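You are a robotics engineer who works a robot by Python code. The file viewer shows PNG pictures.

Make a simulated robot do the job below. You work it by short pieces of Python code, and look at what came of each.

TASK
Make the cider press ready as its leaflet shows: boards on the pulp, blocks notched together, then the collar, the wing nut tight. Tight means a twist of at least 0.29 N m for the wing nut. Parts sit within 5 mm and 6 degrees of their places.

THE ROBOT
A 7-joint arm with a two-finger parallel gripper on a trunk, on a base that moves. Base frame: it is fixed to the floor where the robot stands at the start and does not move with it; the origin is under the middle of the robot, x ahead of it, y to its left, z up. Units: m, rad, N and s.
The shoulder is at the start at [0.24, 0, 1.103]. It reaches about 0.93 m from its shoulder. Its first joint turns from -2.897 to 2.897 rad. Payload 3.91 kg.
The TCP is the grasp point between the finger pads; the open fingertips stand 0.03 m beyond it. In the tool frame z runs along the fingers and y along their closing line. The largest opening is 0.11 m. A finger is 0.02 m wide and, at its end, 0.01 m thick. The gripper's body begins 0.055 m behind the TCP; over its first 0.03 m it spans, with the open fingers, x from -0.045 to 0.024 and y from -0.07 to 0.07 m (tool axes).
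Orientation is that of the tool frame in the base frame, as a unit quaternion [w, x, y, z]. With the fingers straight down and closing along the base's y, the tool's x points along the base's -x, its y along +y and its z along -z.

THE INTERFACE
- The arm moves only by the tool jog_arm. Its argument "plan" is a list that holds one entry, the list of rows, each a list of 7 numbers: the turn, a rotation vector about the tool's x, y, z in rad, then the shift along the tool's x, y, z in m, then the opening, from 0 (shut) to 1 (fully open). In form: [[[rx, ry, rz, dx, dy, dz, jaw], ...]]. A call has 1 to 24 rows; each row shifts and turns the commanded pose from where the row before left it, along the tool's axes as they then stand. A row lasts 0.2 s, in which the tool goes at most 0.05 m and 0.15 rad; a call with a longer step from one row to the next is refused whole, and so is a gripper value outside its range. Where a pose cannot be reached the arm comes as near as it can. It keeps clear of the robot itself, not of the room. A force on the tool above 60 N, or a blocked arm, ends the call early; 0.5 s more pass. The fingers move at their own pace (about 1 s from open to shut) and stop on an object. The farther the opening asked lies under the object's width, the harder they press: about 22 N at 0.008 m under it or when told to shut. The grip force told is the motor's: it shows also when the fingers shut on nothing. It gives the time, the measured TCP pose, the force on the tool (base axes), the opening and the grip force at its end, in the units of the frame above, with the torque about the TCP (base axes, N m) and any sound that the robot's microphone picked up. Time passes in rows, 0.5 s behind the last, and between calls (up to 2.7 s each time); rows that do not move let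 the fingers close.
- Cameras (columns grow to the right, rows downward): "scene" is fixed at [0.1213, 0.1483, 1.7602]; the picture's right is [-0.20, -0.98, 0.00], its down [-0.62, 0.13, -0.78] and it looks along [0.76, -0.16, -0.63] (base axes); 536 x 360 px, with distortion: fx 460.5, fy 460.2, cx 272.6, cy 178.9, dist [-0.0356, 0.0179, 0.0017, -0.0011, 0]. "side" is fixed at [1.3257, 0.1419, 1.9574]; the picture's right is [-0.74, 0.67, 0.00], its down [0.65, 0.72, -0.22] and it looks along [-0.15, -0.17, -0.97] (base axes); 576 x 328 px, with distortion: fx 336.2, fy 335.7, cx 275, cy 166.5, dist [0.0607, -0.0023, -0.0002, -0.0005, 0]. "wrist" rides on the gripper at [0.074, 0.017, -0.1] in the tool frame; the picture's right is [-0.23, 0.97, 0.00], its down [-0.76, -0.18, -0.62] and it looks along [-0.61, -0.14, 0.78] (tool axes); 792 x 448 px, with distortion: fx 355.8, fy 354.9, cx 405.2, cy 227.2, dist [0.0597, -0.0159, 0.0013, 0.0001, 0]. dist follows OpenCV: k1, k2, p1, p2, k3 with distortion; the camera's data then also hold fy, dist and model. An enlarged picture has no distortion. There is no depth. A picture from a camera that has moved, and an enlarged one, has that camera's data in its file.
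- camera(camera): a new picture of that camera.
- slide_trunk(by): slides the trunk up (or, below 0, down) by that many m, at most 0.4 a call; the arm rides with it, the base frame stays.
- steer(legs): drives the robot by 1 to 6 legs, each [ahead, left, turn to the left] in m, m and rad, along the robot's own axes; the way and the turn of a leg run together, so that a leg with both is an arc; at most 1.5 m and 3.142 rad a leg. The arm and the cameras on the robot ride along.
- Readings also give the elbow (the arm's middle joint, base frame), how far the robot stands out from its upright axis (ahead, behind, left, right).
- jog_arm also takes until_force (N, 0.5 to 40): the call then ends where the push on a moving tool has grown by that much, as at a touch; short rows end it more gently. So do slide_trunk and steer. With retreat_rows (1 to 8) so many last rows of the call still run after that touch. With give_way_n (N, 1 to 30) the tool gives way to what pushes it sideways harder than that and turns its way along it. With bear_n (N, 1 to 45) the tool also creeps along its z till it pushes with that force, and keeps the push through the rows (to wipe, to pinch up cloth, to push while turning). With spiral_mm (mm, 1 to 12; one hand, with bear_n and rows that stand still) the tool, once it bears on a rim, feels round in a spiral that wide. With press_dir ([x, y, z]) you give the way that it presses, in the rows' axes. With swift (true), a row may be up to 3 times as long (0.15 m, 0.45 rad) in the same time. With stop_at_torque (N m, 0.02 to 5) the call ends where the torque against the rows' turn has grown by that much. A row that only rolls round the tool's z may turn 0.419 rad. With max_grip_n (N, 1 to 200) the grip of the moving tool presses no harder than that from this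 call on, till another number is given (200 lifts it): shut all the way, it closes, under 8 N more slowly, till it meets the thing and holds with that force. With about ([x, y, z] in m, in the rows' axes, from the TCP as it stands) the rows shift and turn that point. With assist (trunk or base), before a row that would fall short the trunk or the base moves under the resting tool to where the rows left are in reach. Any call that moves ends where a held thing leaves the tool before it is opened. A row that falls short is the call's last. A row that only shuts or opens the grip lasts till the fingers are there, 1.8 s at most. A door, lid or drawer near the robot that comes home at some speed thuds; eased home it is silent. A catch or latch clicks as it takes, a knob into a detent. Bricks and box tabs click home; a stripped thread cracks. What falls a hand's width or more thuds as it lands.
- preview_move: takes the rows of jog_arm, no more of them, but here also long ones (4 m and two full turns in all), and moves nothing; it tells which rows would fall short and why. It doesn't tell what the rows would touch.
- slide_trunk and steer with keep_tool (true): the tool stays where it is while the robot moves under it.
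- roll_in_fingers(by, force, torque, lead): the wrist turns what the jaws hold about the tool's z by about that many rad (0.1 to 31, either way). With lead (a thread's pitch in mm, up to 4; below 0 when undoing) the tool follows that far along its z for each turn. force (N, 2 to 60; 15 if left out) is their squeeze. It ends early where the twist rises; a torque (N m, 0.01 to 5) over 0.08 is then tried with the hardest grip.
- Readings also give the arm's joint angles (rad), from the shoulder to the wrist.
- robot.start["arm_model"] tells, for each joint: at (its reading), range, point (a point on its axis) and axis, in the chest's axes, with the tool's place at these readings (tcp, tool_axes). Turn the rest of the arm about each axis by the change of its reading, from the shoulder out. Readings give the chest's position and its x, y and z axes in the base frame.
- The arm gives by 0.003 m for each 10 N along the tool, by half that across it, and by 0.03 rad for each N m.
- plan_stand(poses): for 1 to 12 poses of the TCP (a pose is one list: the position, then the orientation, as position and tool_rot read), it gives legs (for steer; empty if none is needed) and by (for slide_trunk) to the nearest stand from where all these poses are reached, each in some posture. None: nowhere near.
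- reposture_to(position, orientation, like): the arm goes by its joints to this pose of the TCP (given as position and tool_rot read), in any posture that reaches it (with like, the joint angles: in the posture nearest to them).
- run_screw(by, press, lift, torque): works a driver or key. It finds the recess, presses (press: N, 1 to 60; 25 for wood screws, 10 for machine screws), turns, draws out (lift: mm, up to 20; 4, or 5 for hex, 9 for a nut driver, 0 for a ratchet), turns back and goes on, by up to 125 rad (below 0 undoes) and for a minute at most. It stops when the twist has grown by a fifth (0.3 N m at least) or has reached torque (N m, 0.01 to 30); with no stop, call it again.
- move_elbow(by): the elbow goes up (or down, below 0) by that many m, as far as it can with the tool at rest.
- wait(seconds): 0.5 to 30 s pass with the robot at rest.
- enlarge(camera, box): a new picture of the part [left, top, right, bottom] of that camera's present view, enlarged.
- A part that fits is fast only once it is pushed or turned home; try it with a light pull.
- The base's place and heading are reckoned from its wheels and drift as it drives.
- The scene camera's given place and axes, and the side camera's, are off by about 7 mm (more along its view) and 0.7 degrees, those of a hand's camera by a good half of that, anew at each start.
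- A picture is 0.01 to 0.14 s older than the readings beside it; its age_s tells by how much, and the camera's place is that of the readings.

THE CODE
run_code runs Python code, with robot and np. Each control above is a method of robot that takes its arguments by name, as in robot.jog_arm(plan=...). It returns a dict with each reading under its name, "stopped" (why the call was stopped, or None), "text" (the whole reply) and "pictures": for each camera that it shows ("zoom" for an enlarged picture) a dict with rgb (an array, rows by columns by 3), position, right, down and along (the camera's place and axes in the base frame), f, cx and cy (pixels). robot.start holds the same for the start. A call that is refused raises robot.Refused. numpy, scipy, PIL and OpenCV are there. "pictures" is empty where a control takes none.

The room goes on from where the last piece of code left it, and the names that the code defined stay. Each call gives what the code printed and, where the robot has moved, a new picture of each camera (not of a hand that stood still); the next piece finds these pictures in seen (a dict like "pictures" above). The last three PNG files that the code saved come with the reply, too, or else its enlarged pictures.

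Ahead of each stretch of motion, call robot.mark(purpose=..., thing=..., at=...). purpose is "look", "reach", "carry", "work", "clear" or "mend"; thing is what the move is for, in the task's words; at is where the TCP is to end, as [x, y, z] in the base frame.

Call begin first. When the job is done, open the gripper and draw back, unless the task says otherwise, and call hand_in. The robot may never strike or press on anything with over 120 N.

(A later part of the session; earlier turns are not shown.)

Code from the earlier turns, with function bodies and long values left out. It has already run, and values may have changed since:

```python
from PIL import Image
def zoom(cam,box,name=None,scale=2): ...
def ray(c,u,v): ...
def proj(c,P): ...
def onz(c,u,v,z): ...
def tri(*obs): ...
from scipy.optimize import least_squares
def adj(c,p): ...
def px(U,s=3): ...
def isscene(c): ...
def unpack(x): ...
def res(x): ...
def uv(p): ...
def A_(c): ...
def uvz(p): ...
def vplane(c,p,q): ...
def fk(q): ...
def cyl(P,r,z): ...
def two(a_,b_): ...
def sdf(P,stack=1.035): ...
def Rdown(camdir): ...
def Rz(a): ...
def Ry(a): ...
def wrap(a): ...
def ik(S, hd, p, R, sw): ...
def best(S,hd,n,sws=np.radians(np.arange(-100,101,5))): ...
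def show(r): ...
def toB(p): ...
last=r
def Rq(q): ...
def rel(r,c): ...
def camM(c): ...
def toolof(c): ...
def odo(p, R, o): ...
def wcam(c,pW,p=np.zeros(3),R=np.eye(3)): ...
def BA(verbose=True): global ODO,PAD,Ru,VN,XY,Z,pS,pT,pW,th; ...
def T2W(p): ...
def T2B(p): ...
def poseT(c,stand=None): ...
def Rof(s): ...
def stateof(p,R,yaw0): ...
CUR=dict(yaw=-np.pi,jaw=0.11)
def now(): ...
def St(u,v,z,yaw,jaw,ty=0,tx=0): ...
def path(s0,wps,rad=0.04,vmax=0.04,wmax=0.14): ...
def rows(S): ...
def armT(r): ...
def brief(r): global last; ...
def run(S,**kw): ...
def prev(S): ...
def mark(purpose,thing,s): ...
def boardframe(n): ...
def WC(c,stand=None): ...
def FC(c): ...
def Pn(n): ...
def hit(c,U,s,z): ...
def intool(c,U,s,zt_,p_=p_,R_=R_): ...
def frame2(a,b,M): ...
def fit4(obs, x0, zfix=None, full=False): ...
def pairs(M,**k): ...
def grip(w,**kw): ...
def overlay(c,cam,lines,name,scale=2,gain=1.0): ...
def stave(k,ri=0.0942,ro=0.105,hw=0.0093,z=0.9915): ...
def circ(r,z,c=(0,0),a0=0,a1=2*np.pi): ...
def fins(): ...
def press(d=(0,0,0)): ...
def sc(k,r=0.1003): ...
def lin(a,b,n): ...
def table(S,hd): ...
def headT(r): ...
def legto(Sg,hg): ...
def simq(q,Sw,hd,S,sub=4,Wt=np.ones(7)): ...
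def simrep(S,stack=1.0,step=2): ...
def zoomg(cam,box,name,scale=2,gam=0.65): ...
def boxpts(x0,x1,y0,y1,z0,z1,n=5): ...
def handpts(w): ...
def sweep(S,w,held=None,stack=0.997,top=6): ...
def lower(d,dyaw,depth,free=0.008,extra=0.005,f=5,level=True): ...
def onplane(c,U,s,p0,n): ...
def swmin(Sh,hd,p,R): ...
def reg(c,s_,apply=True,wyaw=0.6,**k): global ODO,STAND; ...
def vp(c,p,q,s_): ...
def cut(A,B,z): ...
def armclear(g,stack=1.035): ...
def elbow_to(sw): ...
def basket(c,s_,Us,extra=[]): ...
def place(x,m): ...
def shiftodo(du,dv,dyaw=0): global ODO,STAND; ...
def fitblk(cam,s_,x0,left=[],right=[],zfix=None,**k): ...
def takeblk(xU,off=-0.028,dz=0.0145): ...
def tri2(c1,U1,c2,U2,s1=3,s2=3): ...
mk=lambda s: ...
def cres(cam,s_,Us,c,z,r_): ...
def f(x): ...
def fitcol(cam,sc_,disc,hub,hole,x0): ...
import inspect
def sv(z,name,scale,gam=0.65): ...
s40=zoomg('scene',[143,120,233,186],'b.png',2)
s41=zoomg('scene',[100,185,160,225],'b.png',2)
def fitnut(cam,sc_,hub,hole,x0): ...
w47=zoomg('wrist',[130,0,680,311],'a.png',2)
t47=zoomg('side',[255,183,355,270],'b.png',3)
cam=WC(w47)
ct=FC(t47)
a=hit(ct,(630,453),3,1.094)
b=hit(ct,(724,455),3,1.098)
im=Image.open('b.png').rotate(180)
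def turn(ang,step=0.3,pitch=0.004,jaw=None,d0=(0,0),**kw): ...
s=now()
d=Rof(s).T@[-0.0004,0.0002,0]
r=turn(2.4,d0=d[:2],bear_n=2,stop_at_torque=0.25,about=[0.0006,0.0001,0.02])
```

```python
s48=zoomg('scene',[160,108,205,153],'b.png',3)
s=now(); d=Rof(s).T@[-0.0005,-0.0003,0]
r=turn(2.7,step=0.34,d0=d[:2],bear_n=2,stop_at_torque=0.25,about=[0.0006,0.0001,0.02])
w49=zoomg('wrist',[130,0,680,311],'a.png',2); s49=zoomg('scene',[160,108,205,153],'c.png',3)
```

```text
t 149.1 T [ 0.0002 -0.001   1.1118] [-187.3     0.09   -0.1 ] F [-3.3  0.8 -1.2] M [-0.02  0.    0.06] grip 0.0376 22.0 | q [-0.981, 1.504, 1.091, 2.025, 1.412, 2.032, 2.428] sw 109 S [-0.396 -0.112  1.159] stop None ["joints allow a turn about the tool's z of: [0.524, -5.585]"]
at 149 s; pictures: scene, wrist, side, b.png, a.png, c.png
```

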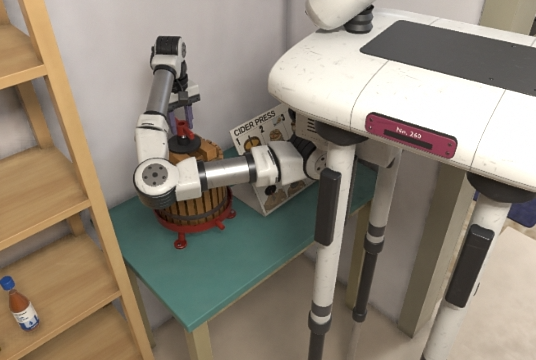

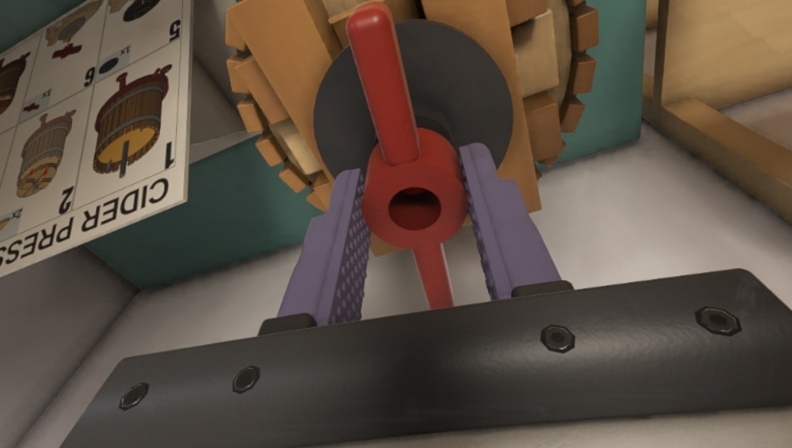

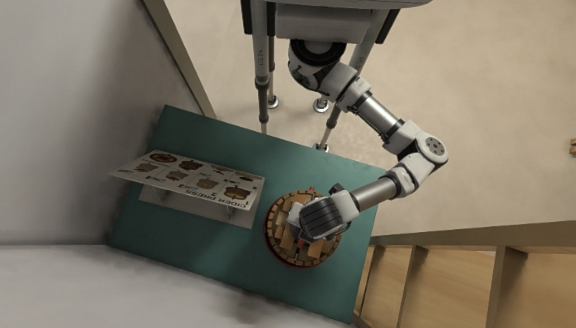

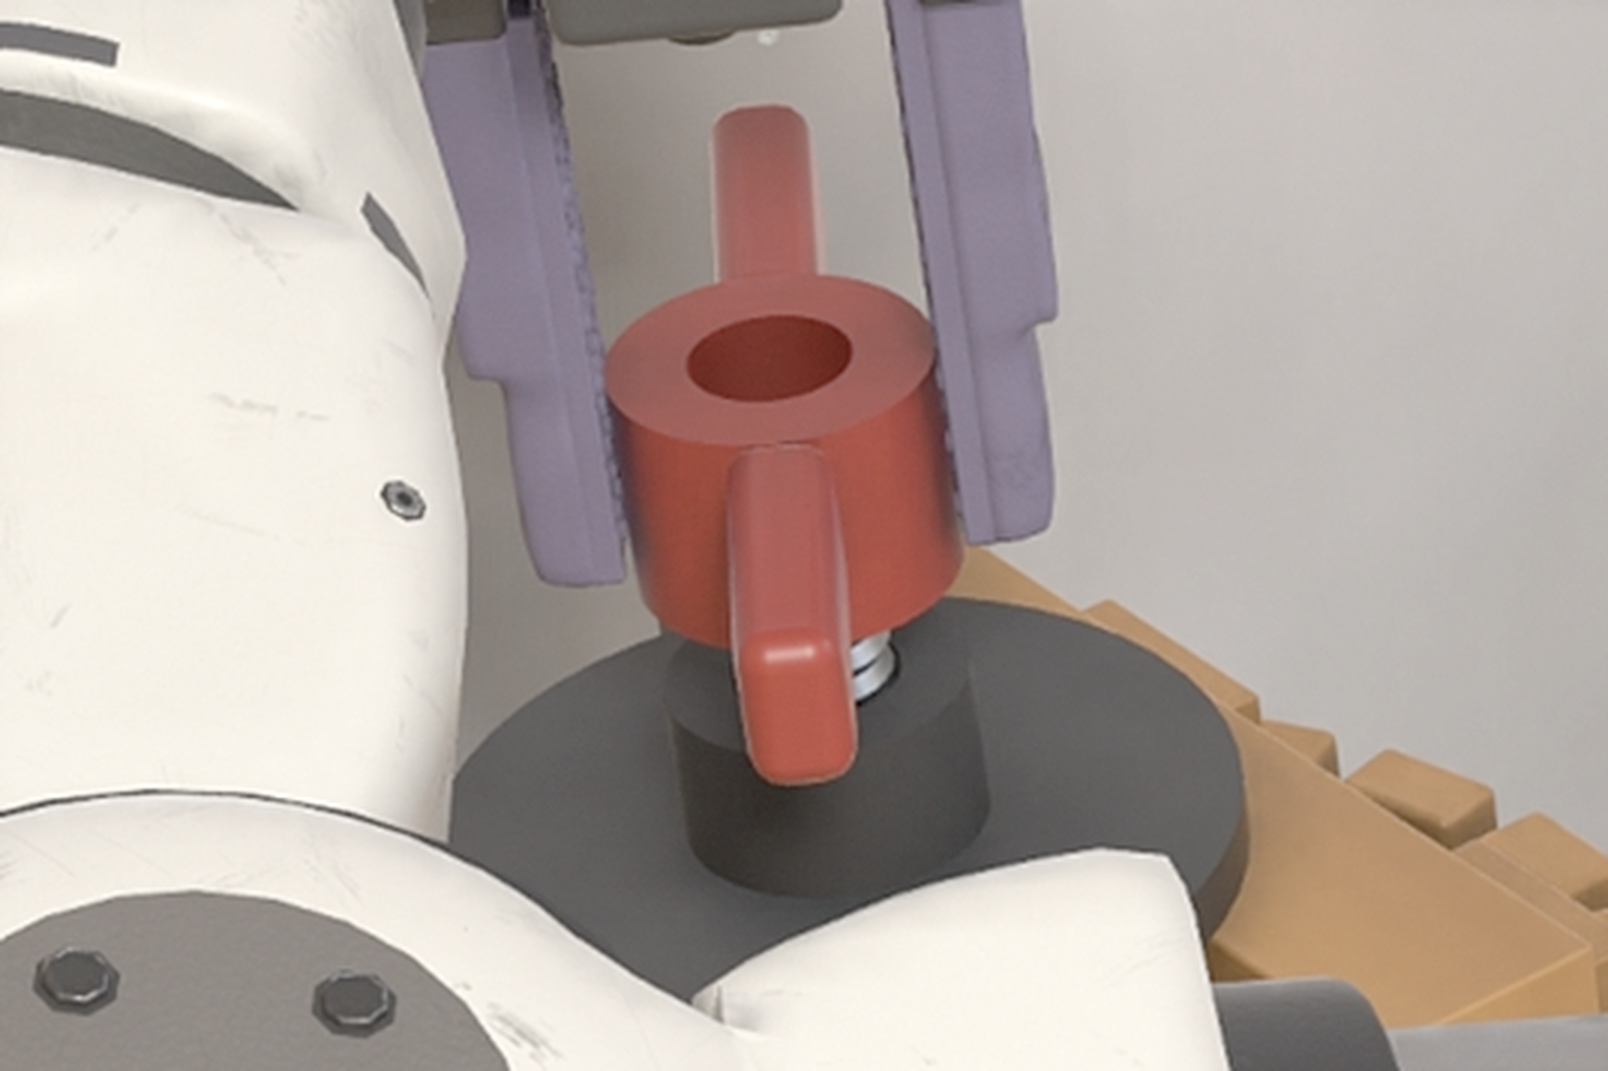

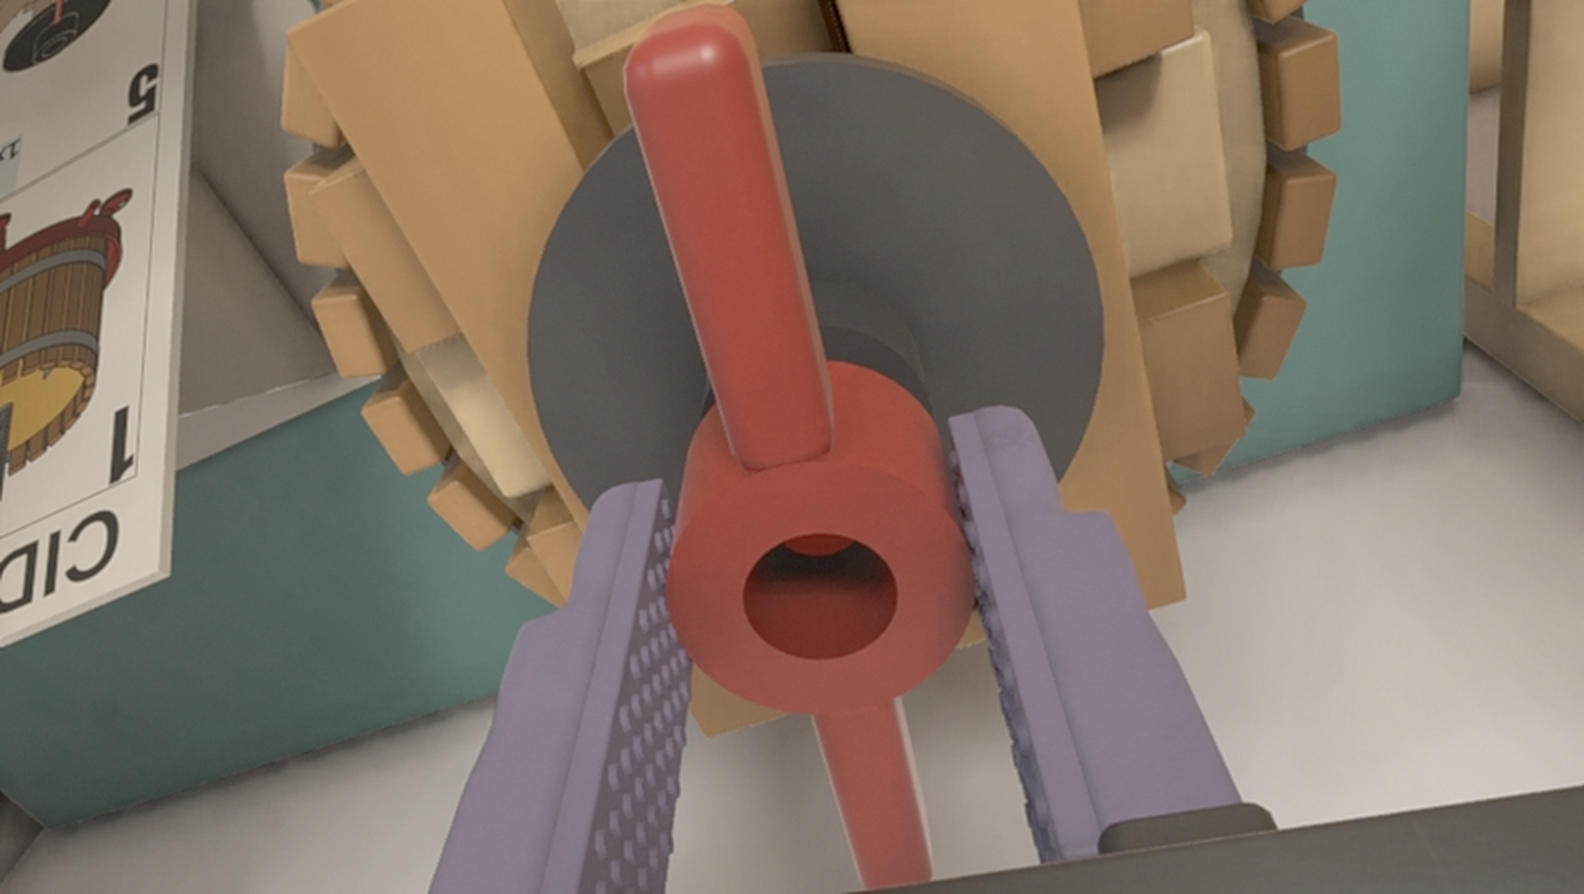

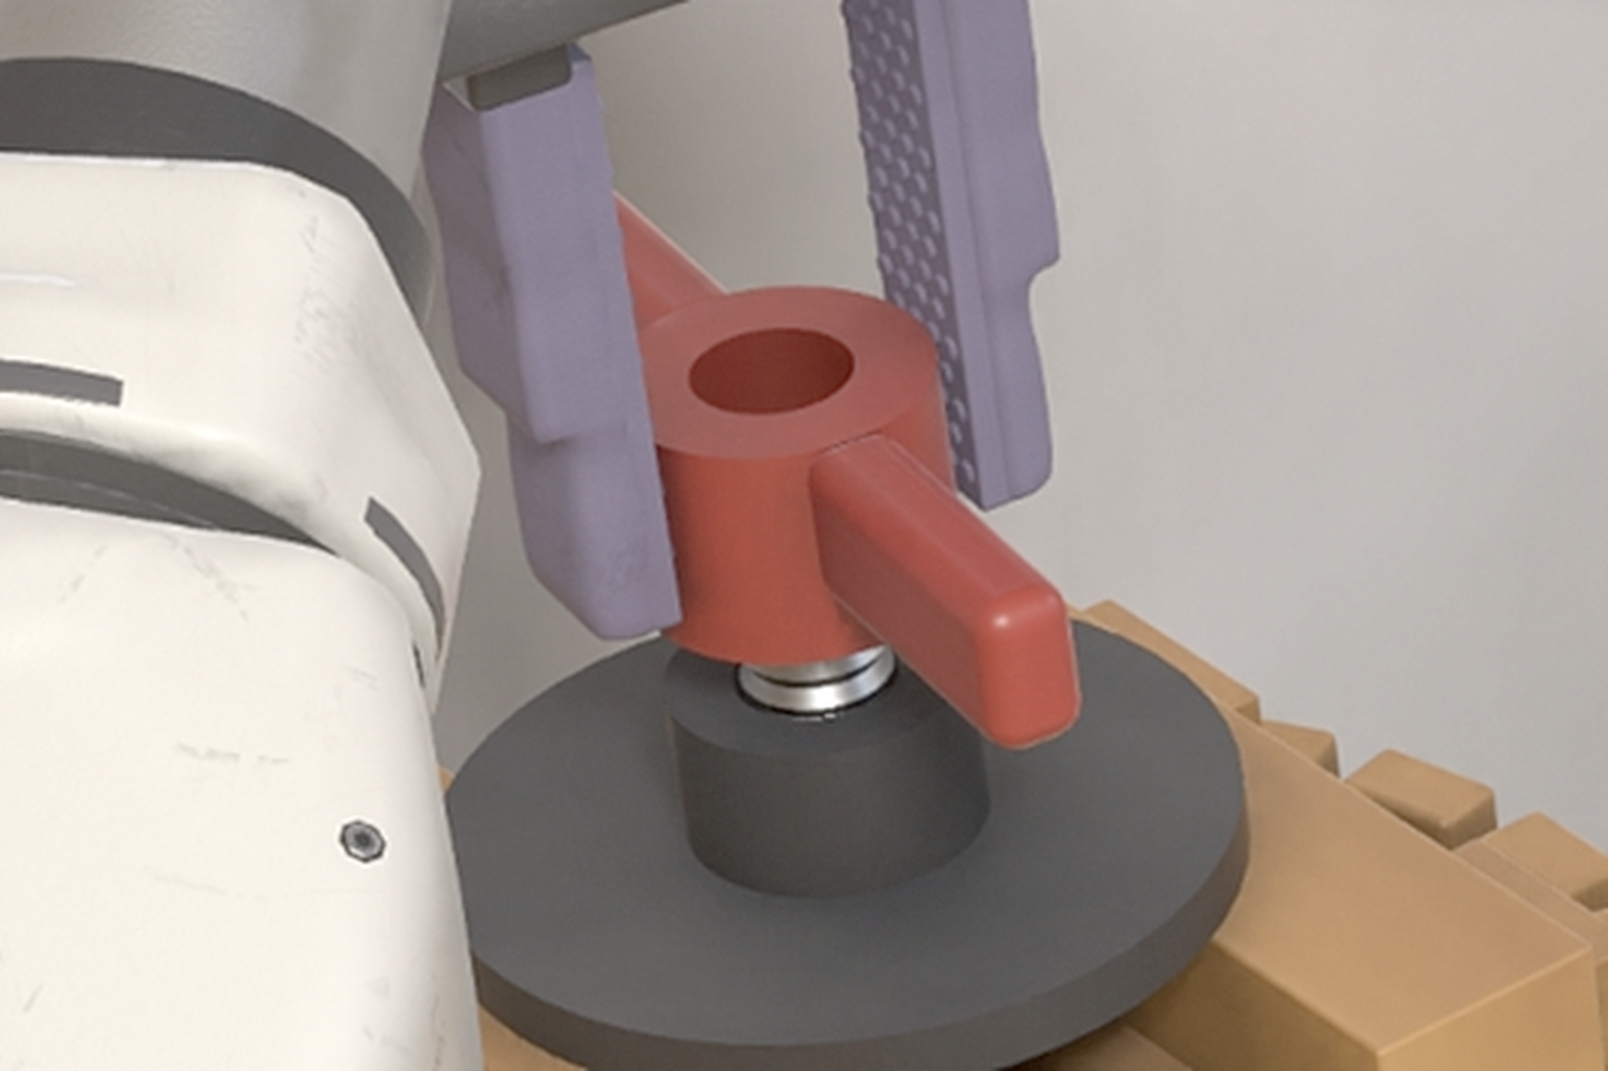

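```python
def onaxis(c,U,sc_,xy=(0,0)):
    cam=FC(c); s=least_squares(lambda z: proj(cam,np.array([[xy[0],xy[1],z[0]]]))[0]-px(U,sc_),[1.1],x_scale=1e-3); return s.x[0],s.fun.round(1)
print(onaxis(s48,(769.5,358),3),onaxis(s49,(771.5,371),3), onaxis(s40,(474,110),2))
def zring(c,Us,sc_,r_,xy=(0,0)):
    cam=FC(c); return least_squares(lambda z: cres(cam,sc_,Us,np.array(xy),z[0],r_),[1.07],x_scale=1e-3).x
print('nut bottom',zring(s49,[(780,666)],3,0.0189),'collar top',zring(s49,[(815,756)],3,0.0182,(-0.001,0.0008)))
print(last['text']); g=armT(last); print(g['E'],armclear(g,1.045)); print(robot.start['arm_model'] if False else '')
print([ (j['range']) for j in robot.start['arm_model']['joints']] if isinstance(robot.start['arm_model'],dict) and 'joints' in robot.start['arm_model'] else robot.start['arm_model'])
```

```text
(np.float64(1.1051617176770137), array([ 1.4, -0.2])) (np.float64(1.1034115688755954), array([ 1.4, -0.2])) (np.float64(1.082213010734226), array([ 0.4, -0.1]))
nut bottom [1.0751] collar top [1.0629]
time_s: 149.1
position: [1.2236, 0.1681, 1.1113]
tool_rot: [-0.001, -0.195, 0.981, 0.001]
contact_force: [-3.2, -1.0, -1.2]
ft_torque: [-0.02, -0.01, 0.06]
grip_width: 0.0376
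finger_force: 22.0
joint angles: [-0.981, 1.504, 1.091, 2.025, 1.412, 2.032, 2.428]
elbow: [0.9083, 0.2349, 1.1538]
joints allow a turn about the tool's z of: [0.524, -5.585]
trunk travel left (down, up): [-0.675, 0.008]
robot x, y, heading: [0.7532, -0.2879, 0.74]
stands out: [0.702, 0.34, 0.358, 0.34]
chest position: [0.861, -0.1941, 1.1594]
chest axes: [[0.7362, 0.6768, 0.0001], [-0.6768, 0.7362, -0.0002], [-0.0002, 0.0, 1.0]]
[-0.238   0.2132  1.1516] (0.0729, 'shelf')

{'at': [-1.78826, 1.63991, 1.17984, 2.00765, 1.33326, 1.89141, 2.87002], 'range': [[-2.86234, 2.86234], [-1.15192, 2.16421], [-2.56563, 2.56563], [0.03491, 2.56563], [-2.86234, 2.86234], [-2.00713, 2.00713], [-3.00197, 3.00197]], 'point': [[0.1, 0.0, 0.1], [0.1, 0.0, 0.0], [0.0767, 0.1052, 0.0075], [0.0545, 0.3568, 0.0383], [0.1665, 0.3612, 0.0825], [0.3903, 0.2989, 0.1596], [0.3903, 0.2989, 0.0896]], 'axis': [[0.0, 0.0, -1.0], [0.9764, 0.2158, 0.0], [-0.2153, 0.9741, 0.0691], [0.3583, 0.1446, -0.9224], [0.9142, -0.2546, 0.3152], [0.2683, 0.9633, 0.0001], [0.0, 0.0001, -1.0]], 'slides': [False, False, False, False, False, False, False], 'tcp': [0.3903, 0.2989, -0.0454], 'tool_axes': [[-1.0, 0.0, 0.0], [0.0, 1.0, 0.0001], [0.0, 0.0001, -1.0]]}
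at 149 s; pictures: none, as the robot has not moved
```

```python
s=now(); print(s)
RC=0.047; C0=np.array([0.0002,-0.0003])
def cpt(h,z,yaw,jaw=0.0,r_=RC): return np.array([C0[0]+r_*np.cos(h),C0[1]+r_*np.sin(h),z,yaw,0,0,jaw])
h0=np.radians(-6.5+50)
s1=s.copy(); s1[6]=0.048
up=s1.copy(); up[2]=1.143; up[4:6]=0
a=cpt(np.radians(68),1.143,s[3]+0.45); b=cpt(h0,1.114,s[3]+0.8)
S=path(s1,[up,a,b],rad=0.008,vmax=0.012)
S[:,6]=np.where((np.arange(len(S))<=np.argmax(S[:,2]>1.138)),0.048,0.0)
print(S[:,[0,1,2,3,6]])
hs=h0-np.arange(1,16)*0.42
S2=np.array([cpt(h,1.114-(h0-h)*0.004/6.283,b[3]+(h0-h)*0.18) for h in hs])
p=prev(S); p=prev(np.vstack([S[::3],S2])); print(p.keys()); simrep(np.vstack([S,S2]),1.045,3)
```

```text
[ 0.0002 -0.001   1.1118 -3.269   0.0016 -0.0018  0.024 ]
[[ 0.0002 -0.001   1.1118 -3.269   0.048 ]
 [ 0.0002 -0.001   1.1165 -3.269   0.048 ]
 [ 0.0002 -0.001   1.1259 -3.269   0.048 ]
 [ 0.0003 -0.0007  1.1376 -3.2665  0.048 ]
 [ 0.0037  0.0078  1.143  -3.1802  0.048 ]
 [ 0.008   0.0187  1.143  -3.0691  0.    ]
 [ 0.0124  0.0296  1.143  -2.958   0.    ]
 [ 0.0171  0.0399  1.1421 -2.8387  0.    ]
 [ 0.023   0.0397  1.1339 -2.7088  0.    ]
 [ 0.0285  0.036   1.1242 -2.5918  0.    ]
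 [ 0.0324  0.0334  1.1174 -2.5099  0.    ]
 [ 0.0343  0.0321  1.114  -2.469   0.    ]]
11 rows; every row is in reach
18 rows; every row is in reach
dict_keys(['stopped', 'text', 'every row is in reach', 'pictures'])
Traceback (most recent call last):
  File "code32", line 7, in simrep
    G=simq(last['joint angles'],armT(last)['S'],headT(last),S); print([(round(float(s_[2]),3),round(g['sw']),round(armclear(g,stack)[0]*1000),armclear(g,stack)[1]) for s_,g in list(zip(S[1:],G))[::-step][::-1]],G[-1]['q'])
                                ~~~~^^^^^^
  File "code18", line 40, in armT
    g=dict(S=f(pts[1]),E=f(pts[3]),Eu=f(pts[1]+0.36*axs[2]),Ef=f(pts[5]-0.36*axs[4]),W=f(pts[5]),p=f(tcp))
             ~^^^^^^^^
  File "code18", line 39, in <lambda>
    f=lambda p: uvz(odo(np.array(r['chest position'])+Rc@p,np.eye(3),ODO[STAND])[0])
                    ~~~^^^^^^^^^^^^^^^^^^^^^^^^^^^^^^^^^^^^^^^^^^^^^^^^^^^^^^^^^
  File "code17", line 10, in odo
    return Rz(o[2])@(p-C0)+C0+np.r_[o[:2],0],Rz(o[2])@R
                     ~^~~
ValueError: operands could not be broadcast together with shapes (3,) (2,)
at 149 s; pictures: scene, wrist, side
```

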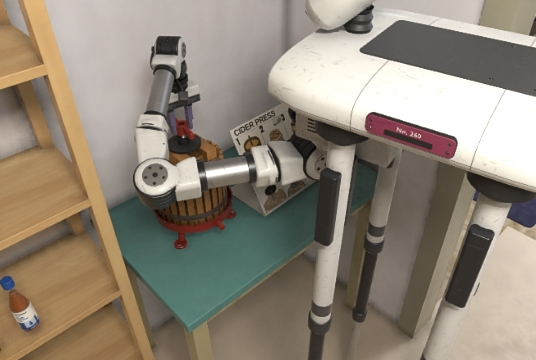

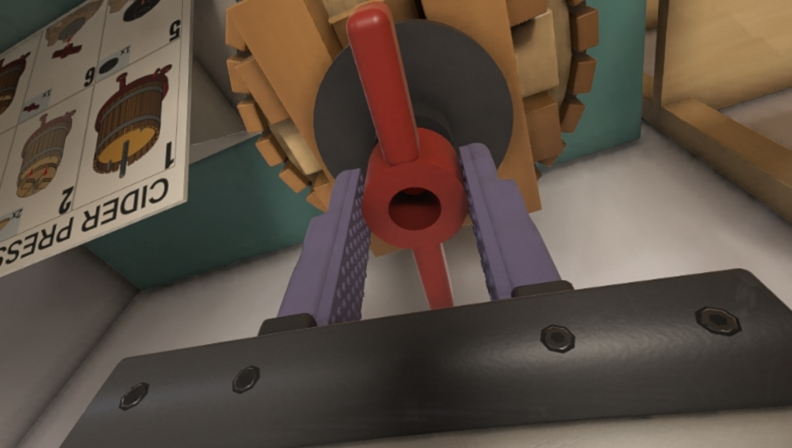

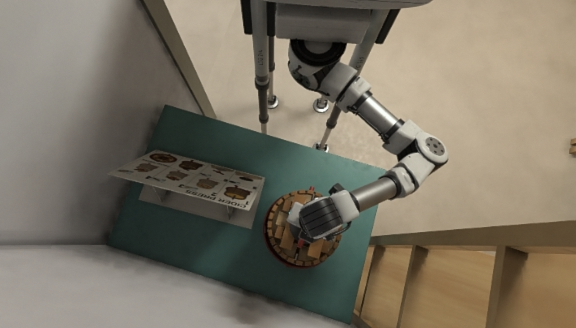

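```python
import re
src,_=inspect.findsource(odo)
print([l for l in src if re.search(r'\bC0\b',l)])
fs=[v for v in globals().values() if inspect.isfunction(v) and v.__code__.co_filename.startswith('code')]
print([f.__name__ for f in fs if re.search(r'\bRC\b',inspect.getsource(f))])
```

```text
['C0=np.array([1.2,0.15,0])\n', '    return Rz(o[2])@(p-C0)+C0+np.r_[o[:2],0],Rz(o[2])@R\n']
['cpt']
at 149 s; pictures: none, as the robot has not moved
```

```python
C0=np.array([1.2,0.15,0]); AXC=np.array([0.0002,-0.0003])
def cpt(h,z,yaw,jaw=0.0,r_=RC): return np.array([AXC[0]+r_*np.cos(h),AXC[1]+r_*np.sin(h),z,yaw,0,0,jaw])
s=now(); print(s); assert np.allclose(s[:3],[0.0002,-0.001,1.1118],atol=2e-4)
a=cpt(np.radians(110),1.143,s[3]+0.5)
mark('reach','wing nut',a)
grip(0.05)
s1=now(); up=s1.copy(); up[2]=1.147; up[4:6]=0
S=path(s1,[up,a],rad=0.006,vmax=0.015)
S[:,6]=np.where((np.arange(len(S))<=np.argmax(S[:,2]>1.141)),0.05,0.0); print(S[:,[0,1,2,3,6]])
r=run(S)
s50=zoomg('scene',[160,108,205,153],'c.png',3); t50=zoomg('side',[255,183,355,270],'b.png',3)
```

```text
[ 0.0002 -0.001   1.1118 -3.269   0.0016 -0.0018  0.024 ]
t 149.9 T [0.0024 0.0003 1.1105] [-187.3     0.08   -0.03] F [-0.3 -0.4 -0.8] M [-0.    0.04  0.  ] grip 0.0497 0.0 | q [-0.991, 1.517, 1.105, 2.025, 1.407, 2.012, 2.436] sw 108 S [-0.396 -0.111  1.162] stop None ['mean force: [-0.75, -0.96, 0.07]', "joints allow a turn about the tool's z of: [0.524, -5.585]"]
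[[ 0.0024  0.0003  1.1105 -3.2691  0.05  ]
 [ 0.0024  0.0003  1.1161 -3.2691  0.05  ]
 [ 0.0024  0.0003  1.1272 -3.2691  0.05  ]
 [ 0.0024  0.0003  1.1412 -3.269   0.05  ]
 [-0.0014  0.0092  1.1462 -3.1663  0.    ]
 [-0.0061  0.0206  1.1451 -3.036   0.    ]
 [-0.0109  0.0319  1.1441 -2.9058  0.    ]
 [-0.0142  0.0399  1.1434 -2.8146  0.    ]
 [-0.0159  0.0439  1.143  -2.769   0.    ]]
t 151.8 T [-0.0187  0.0429  1.1428] [-158.4    -0.17    0.04] F [-0.1  0.5  0.4] M [-0.01 -0.01 -0.01] grip 0.0 17.4 | q [-1.234, 1.878, 1.25, 1.998, 1.157, 1.717, 2.143] sw 84 S [-0.395 -0.111  1.161] stop None ["joints allow a turn about the tool's z of: [0.873, -1.047]"]
at 152 s; pictures: scene, wrist, side, c.png, b.png
```

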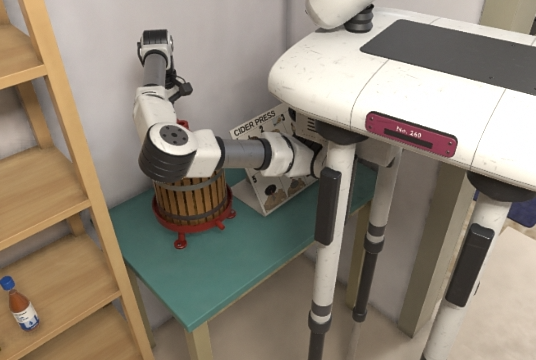

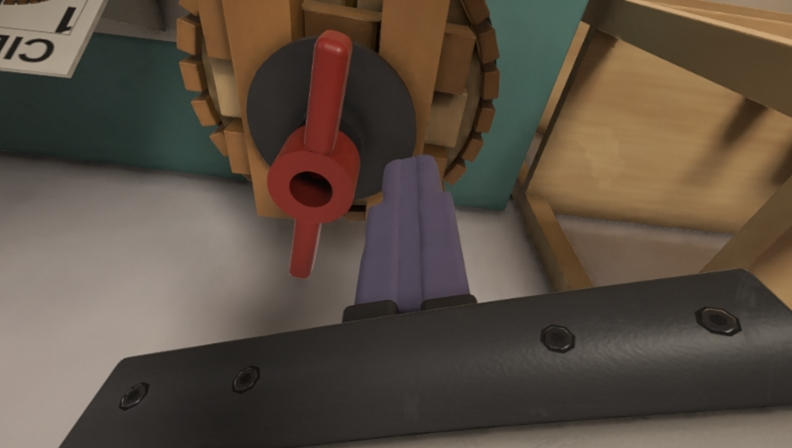

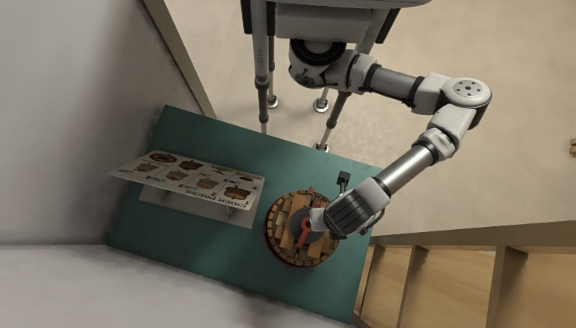

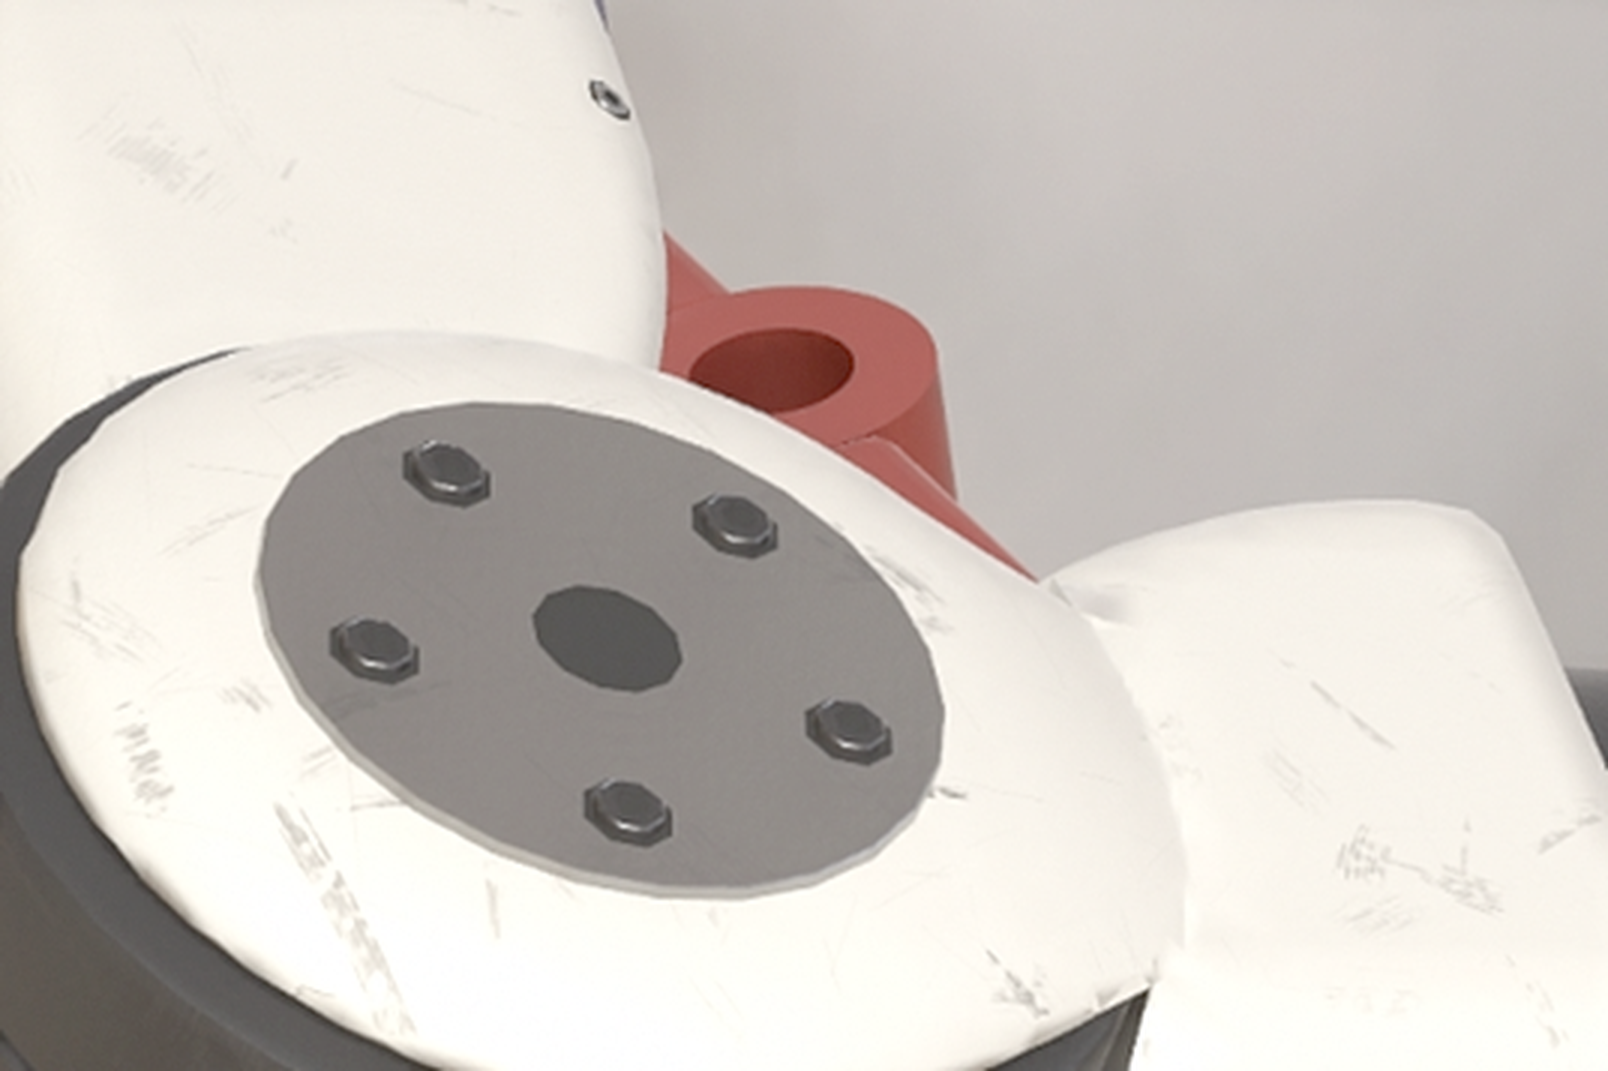

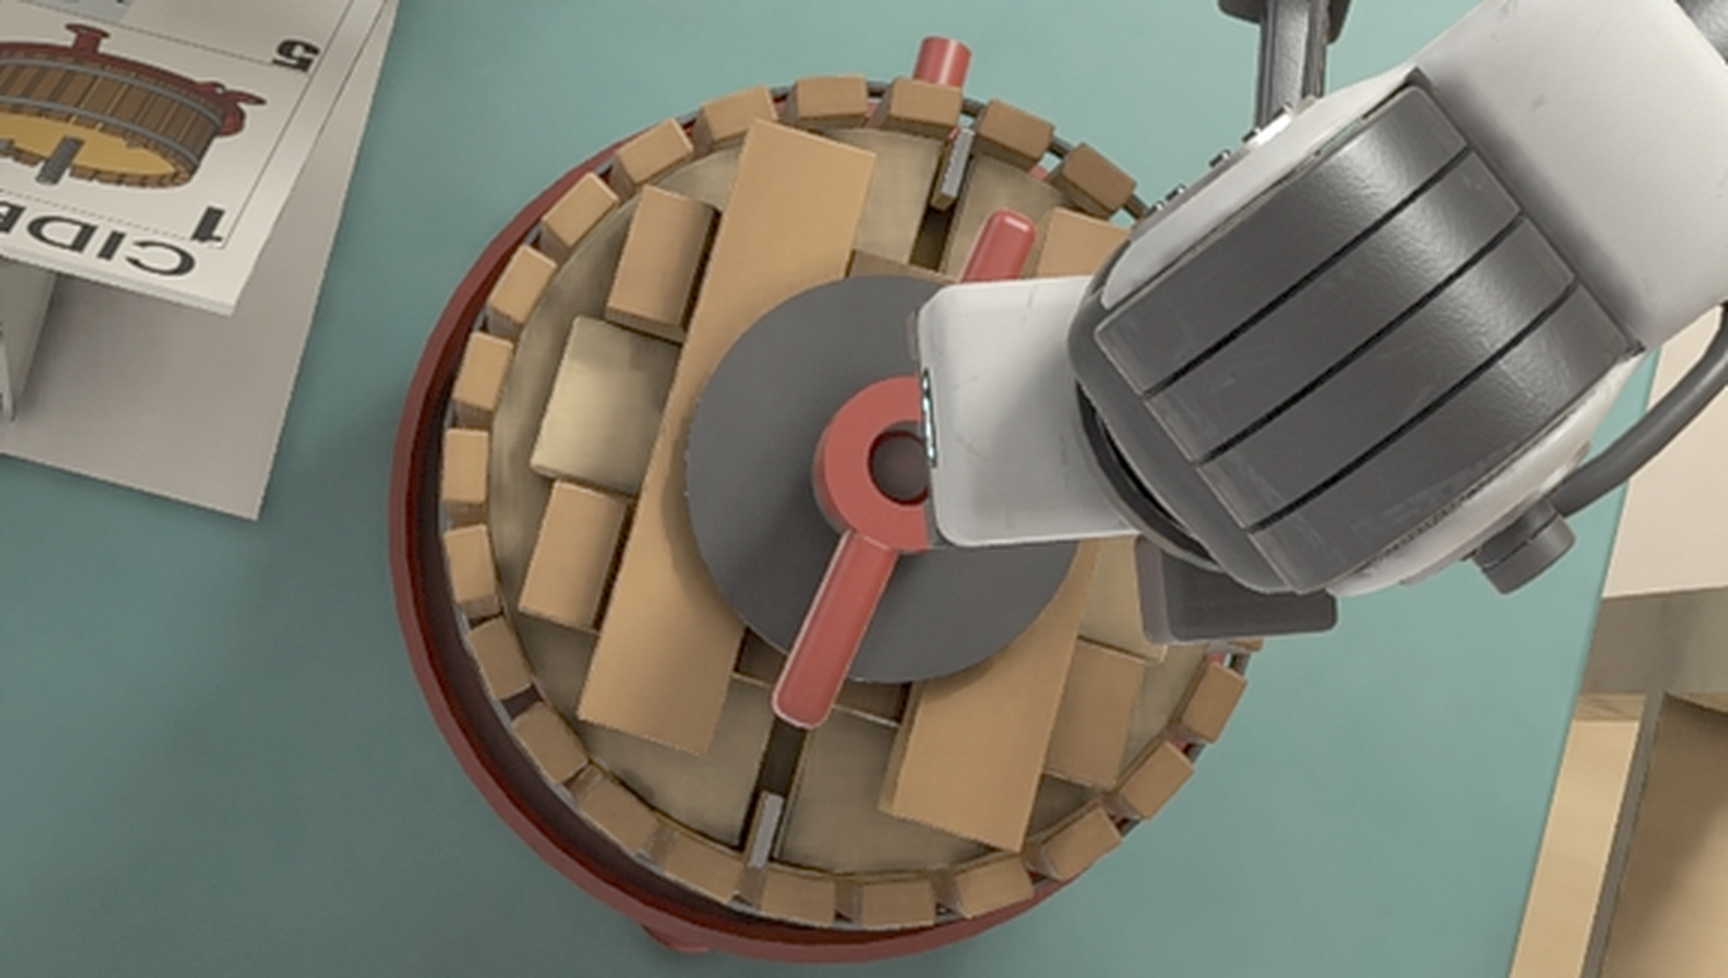

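```python
s=now(); H=np.arctan2(s[1],s[0]); W0h=np.radians(-6.3); OFF=np.radians(23)
def zc(h): return 1.114-max(0,(W0h+OFF-h))*0.004/(2*np.pi)
dh=np.r_[0.15,0.28,0.3,0.3,0.25,0.2,0.2,0.2,0.26,0.33,np.full(12,0.4),0.3,0.18]; hs=H-np.cumsum(dh)
zs=np.array([zc(h) for h in hs]); zs[:4]+=np.array([0.024,0.015,0.007,0.002])
S=np.vstack([s]+[cpt(h,z,s[3]+(H-h)*0.15) for h,z in zip(hs,zs)])
print(np.degrees(hs).round()); p=prev(S); simrep(S,1.045,3); sweep(S,0.0,stack=1.045,top=4)
```

```text
[ 105.   89.   72.   55.   40.   29.   17.    6.   -9.  -28.  -51.  -74.
  -97. -120. -143. -166. -188. -211. -234. -257. -280. -303. -320. -331.]
24 rows; every row is in reach
[(1.121, 83, 91, 'shelf'), (1.114, 81, 82, 'shelf'), (1.114, 79, 84, 'shelf'), (1.113, 76, 103, 'shelf'), (1.112, 75, 131, 'shelf'), (1.111, 76, 136, 'shelf'), (1.111, 74, 105, 'shelf'), (1.11, 72, 93, 'shelf')] [-1.0852  2.0051  1.473   1.8787  1.1283  1.5276  1.0208]
   ('fing', 'spindle') 21 [-0.031  0.033  1.111]
   ('fing', 'stack') 35 [0.041 0.023 1.11 ]
   ('body', 'spindle') 81 [0.041 0.023 1.11 ]
   ('fing', 'basket') 85 [0.041 0.023 1.11 ]
at 152 s; pictures: scene, wrist, side
```

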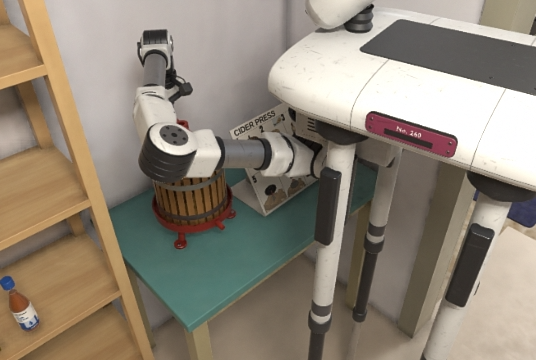

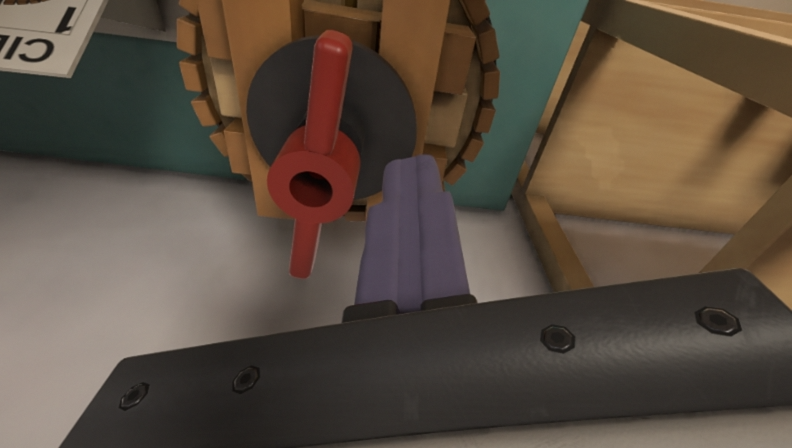

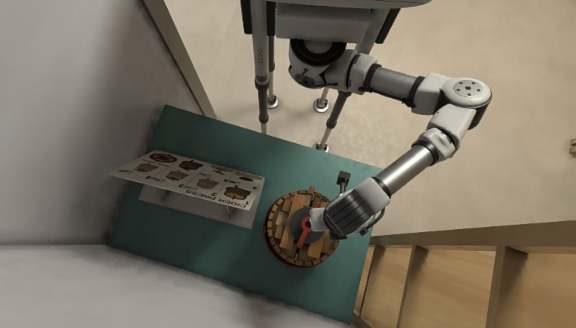

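```python
mark('work','wing nut',S[-1])
r=run(S); H=hs[-1]
s51=zoomg('scene',[160,108,205,153],'c.png',2); t51=zoomg('side',[255,183,355,270],'b.png',2); w51=zoomg('wrist',[130,0,680,311],'a.png',2)
```

```text
t 157.1 T [0.0425 0.0221 1.1115] [-91.96   0.03  -0.21] F [-0.2 -0.6  0. ] M [ 0.03 -0.02 -0.01] grip 0.0 17.7 | q [-1.066, 1.934, 1.424, 1.866, 1.18, 1.602, 0.997] sw 78 S [-0.396 -0.112  1.159] stop None ["joints allow a turn about the tool's z of: [2.094, -4.014]"]
at 157 s; pictures: scene, wrist, side, c.png, b.png, a.png
```

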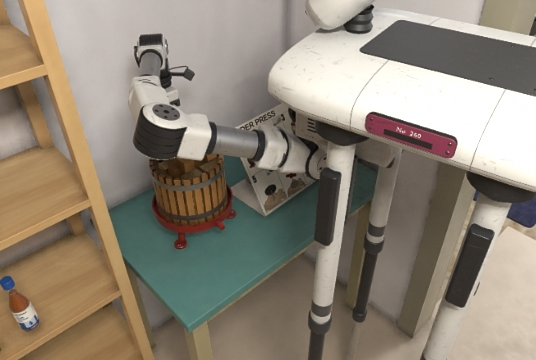

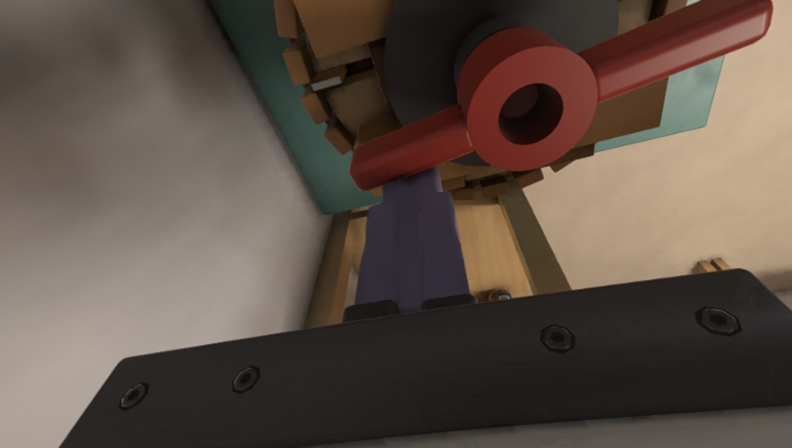

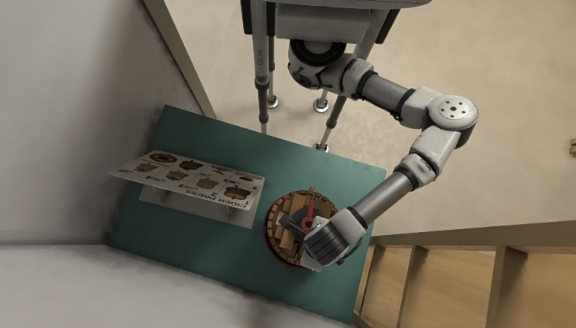

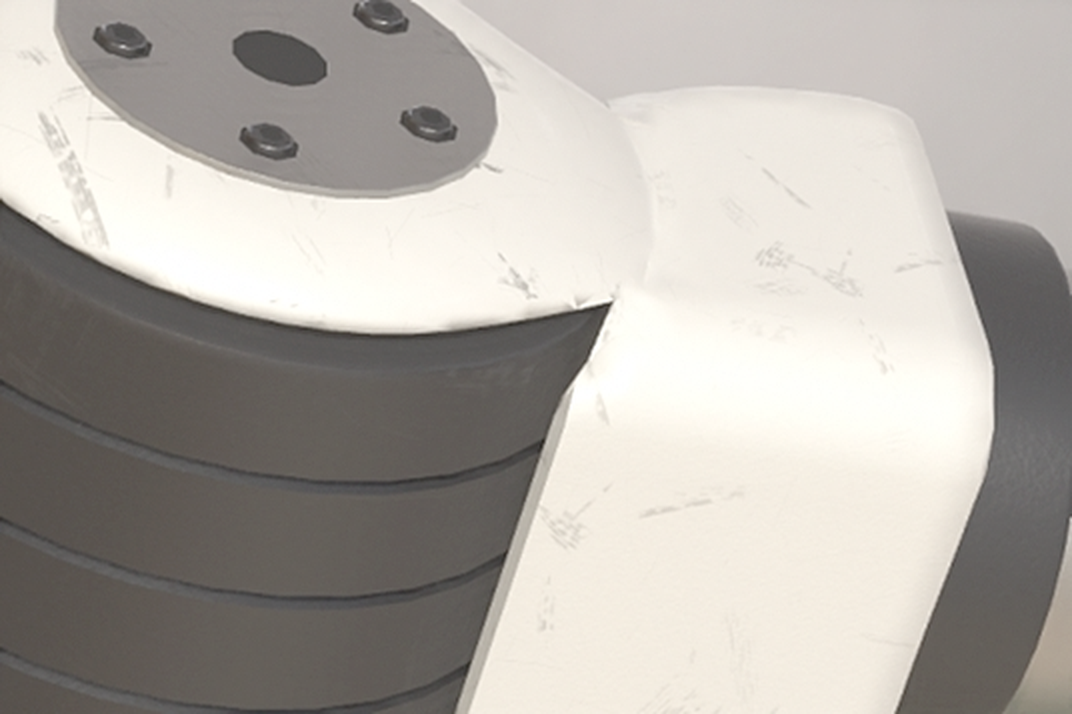

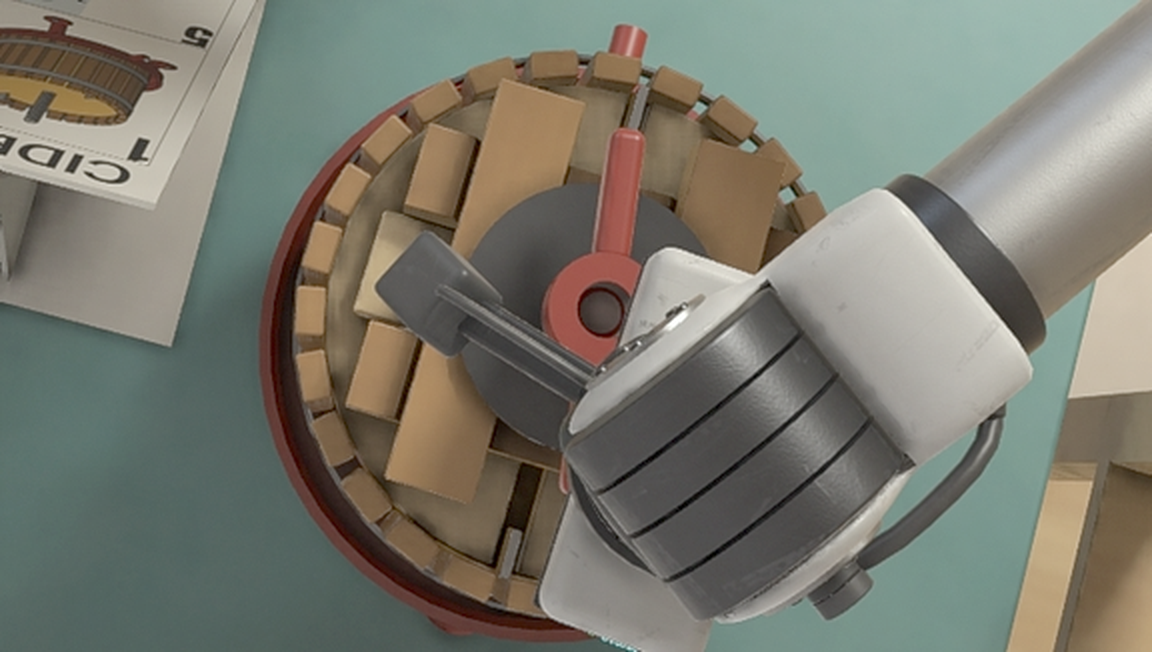

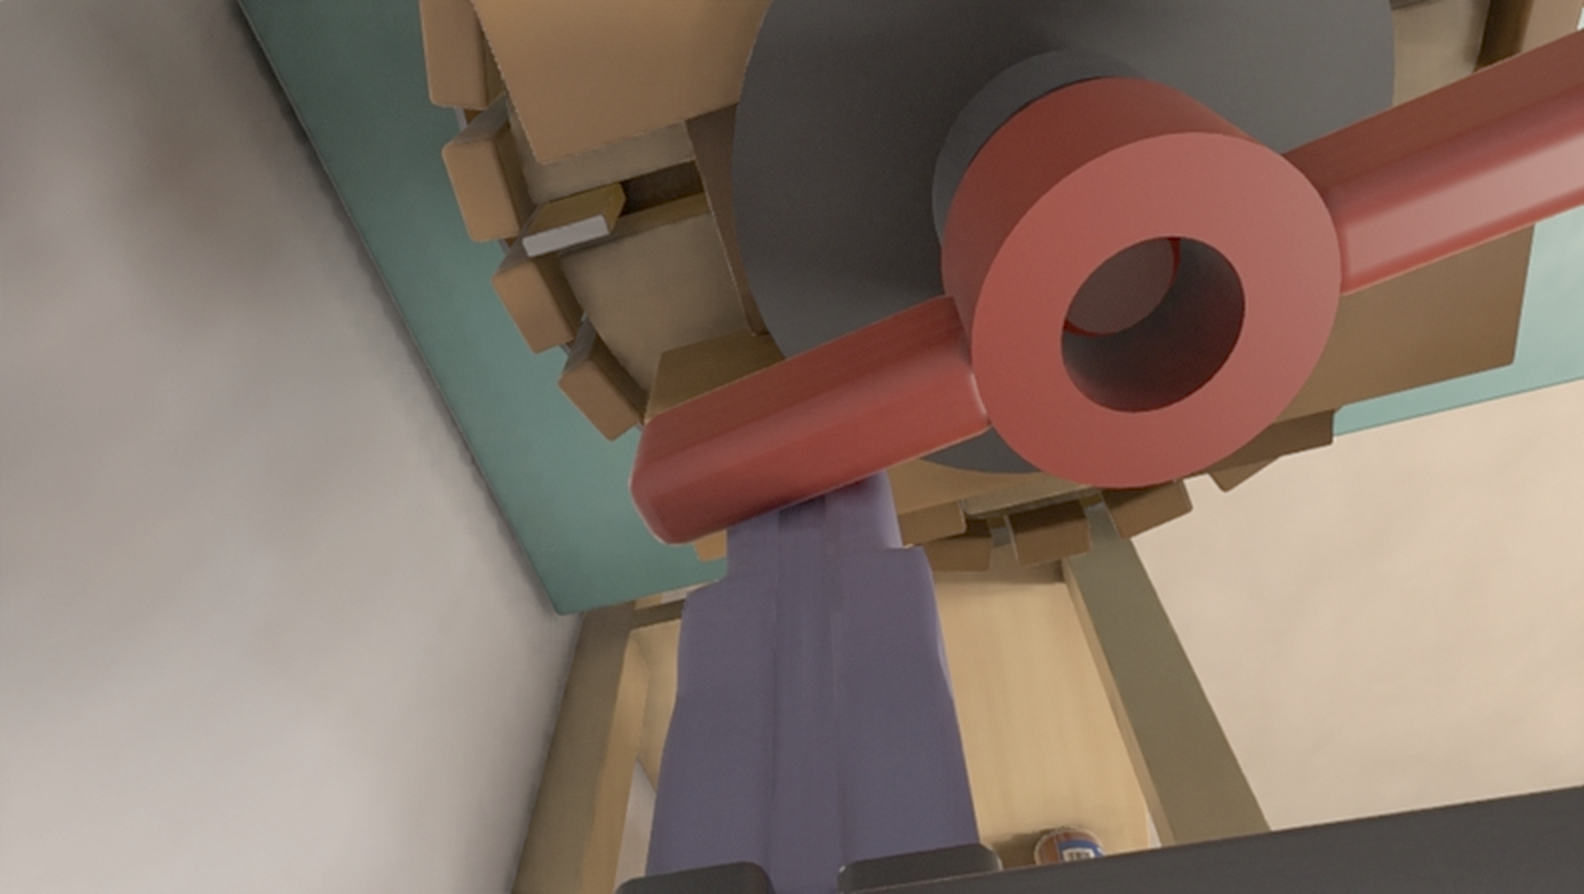

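```python
cam=WC(w51)
x=fitnut(cam,2,[(972,345),(1341,270),(1200,133),(1125,487)],[(1061,343),(1245,305),(1175,237),(1135,411)],[0,0,1.1])
c=fitcol(cam,2,[(732,180),(768,2),(785,355),(1393,70),(1000,471),(930,461)],[],[],[0,0,1.062])
f_=lambda Us,xy,r_: least_squares(lambda z: cres(cam,2,Us,xy,z[0],r_),[1.07],x_scale=1e-3).x
print('nut bottom',f_([(1115,78),(1000,128),(942,255)],x[:2],0.0189),'collar hub foot',f_([(1075,49),(985,87),(932,195)],c[:2],0.0182),'spindle top',f_([(1174,262),(1100,334),(1150,312)],x[:2],0.0068))
# nut height from the scene picture on the table
cs=FC(s41); print(least_squares(lambda z: cres(cs,2,[(545,517),(620,495)],np.array([0.1862,0.1274]),z[0],0.0189),[0.74],x_scale=1e-3).x)
ct=FC(t51); a=hit(ct,(628,128),2,1.095)-hit(ct,(603,308),2,1.0996); print(np.degrees(np.arctan2(-a[1],-a[0])))
```

```text
nut [ 0.0003 -0.0013  1.1011] 0.04358809457719752
collar [-0.0005 -0.0005  1.0628] 0.11981242882067898
nut bottom [1.0731] collar hub foot [1.0454] spindle top [1.0848]
[0.7403]
7.771661448891866
at 157 s; pictures: none, as the robot has not moved
```

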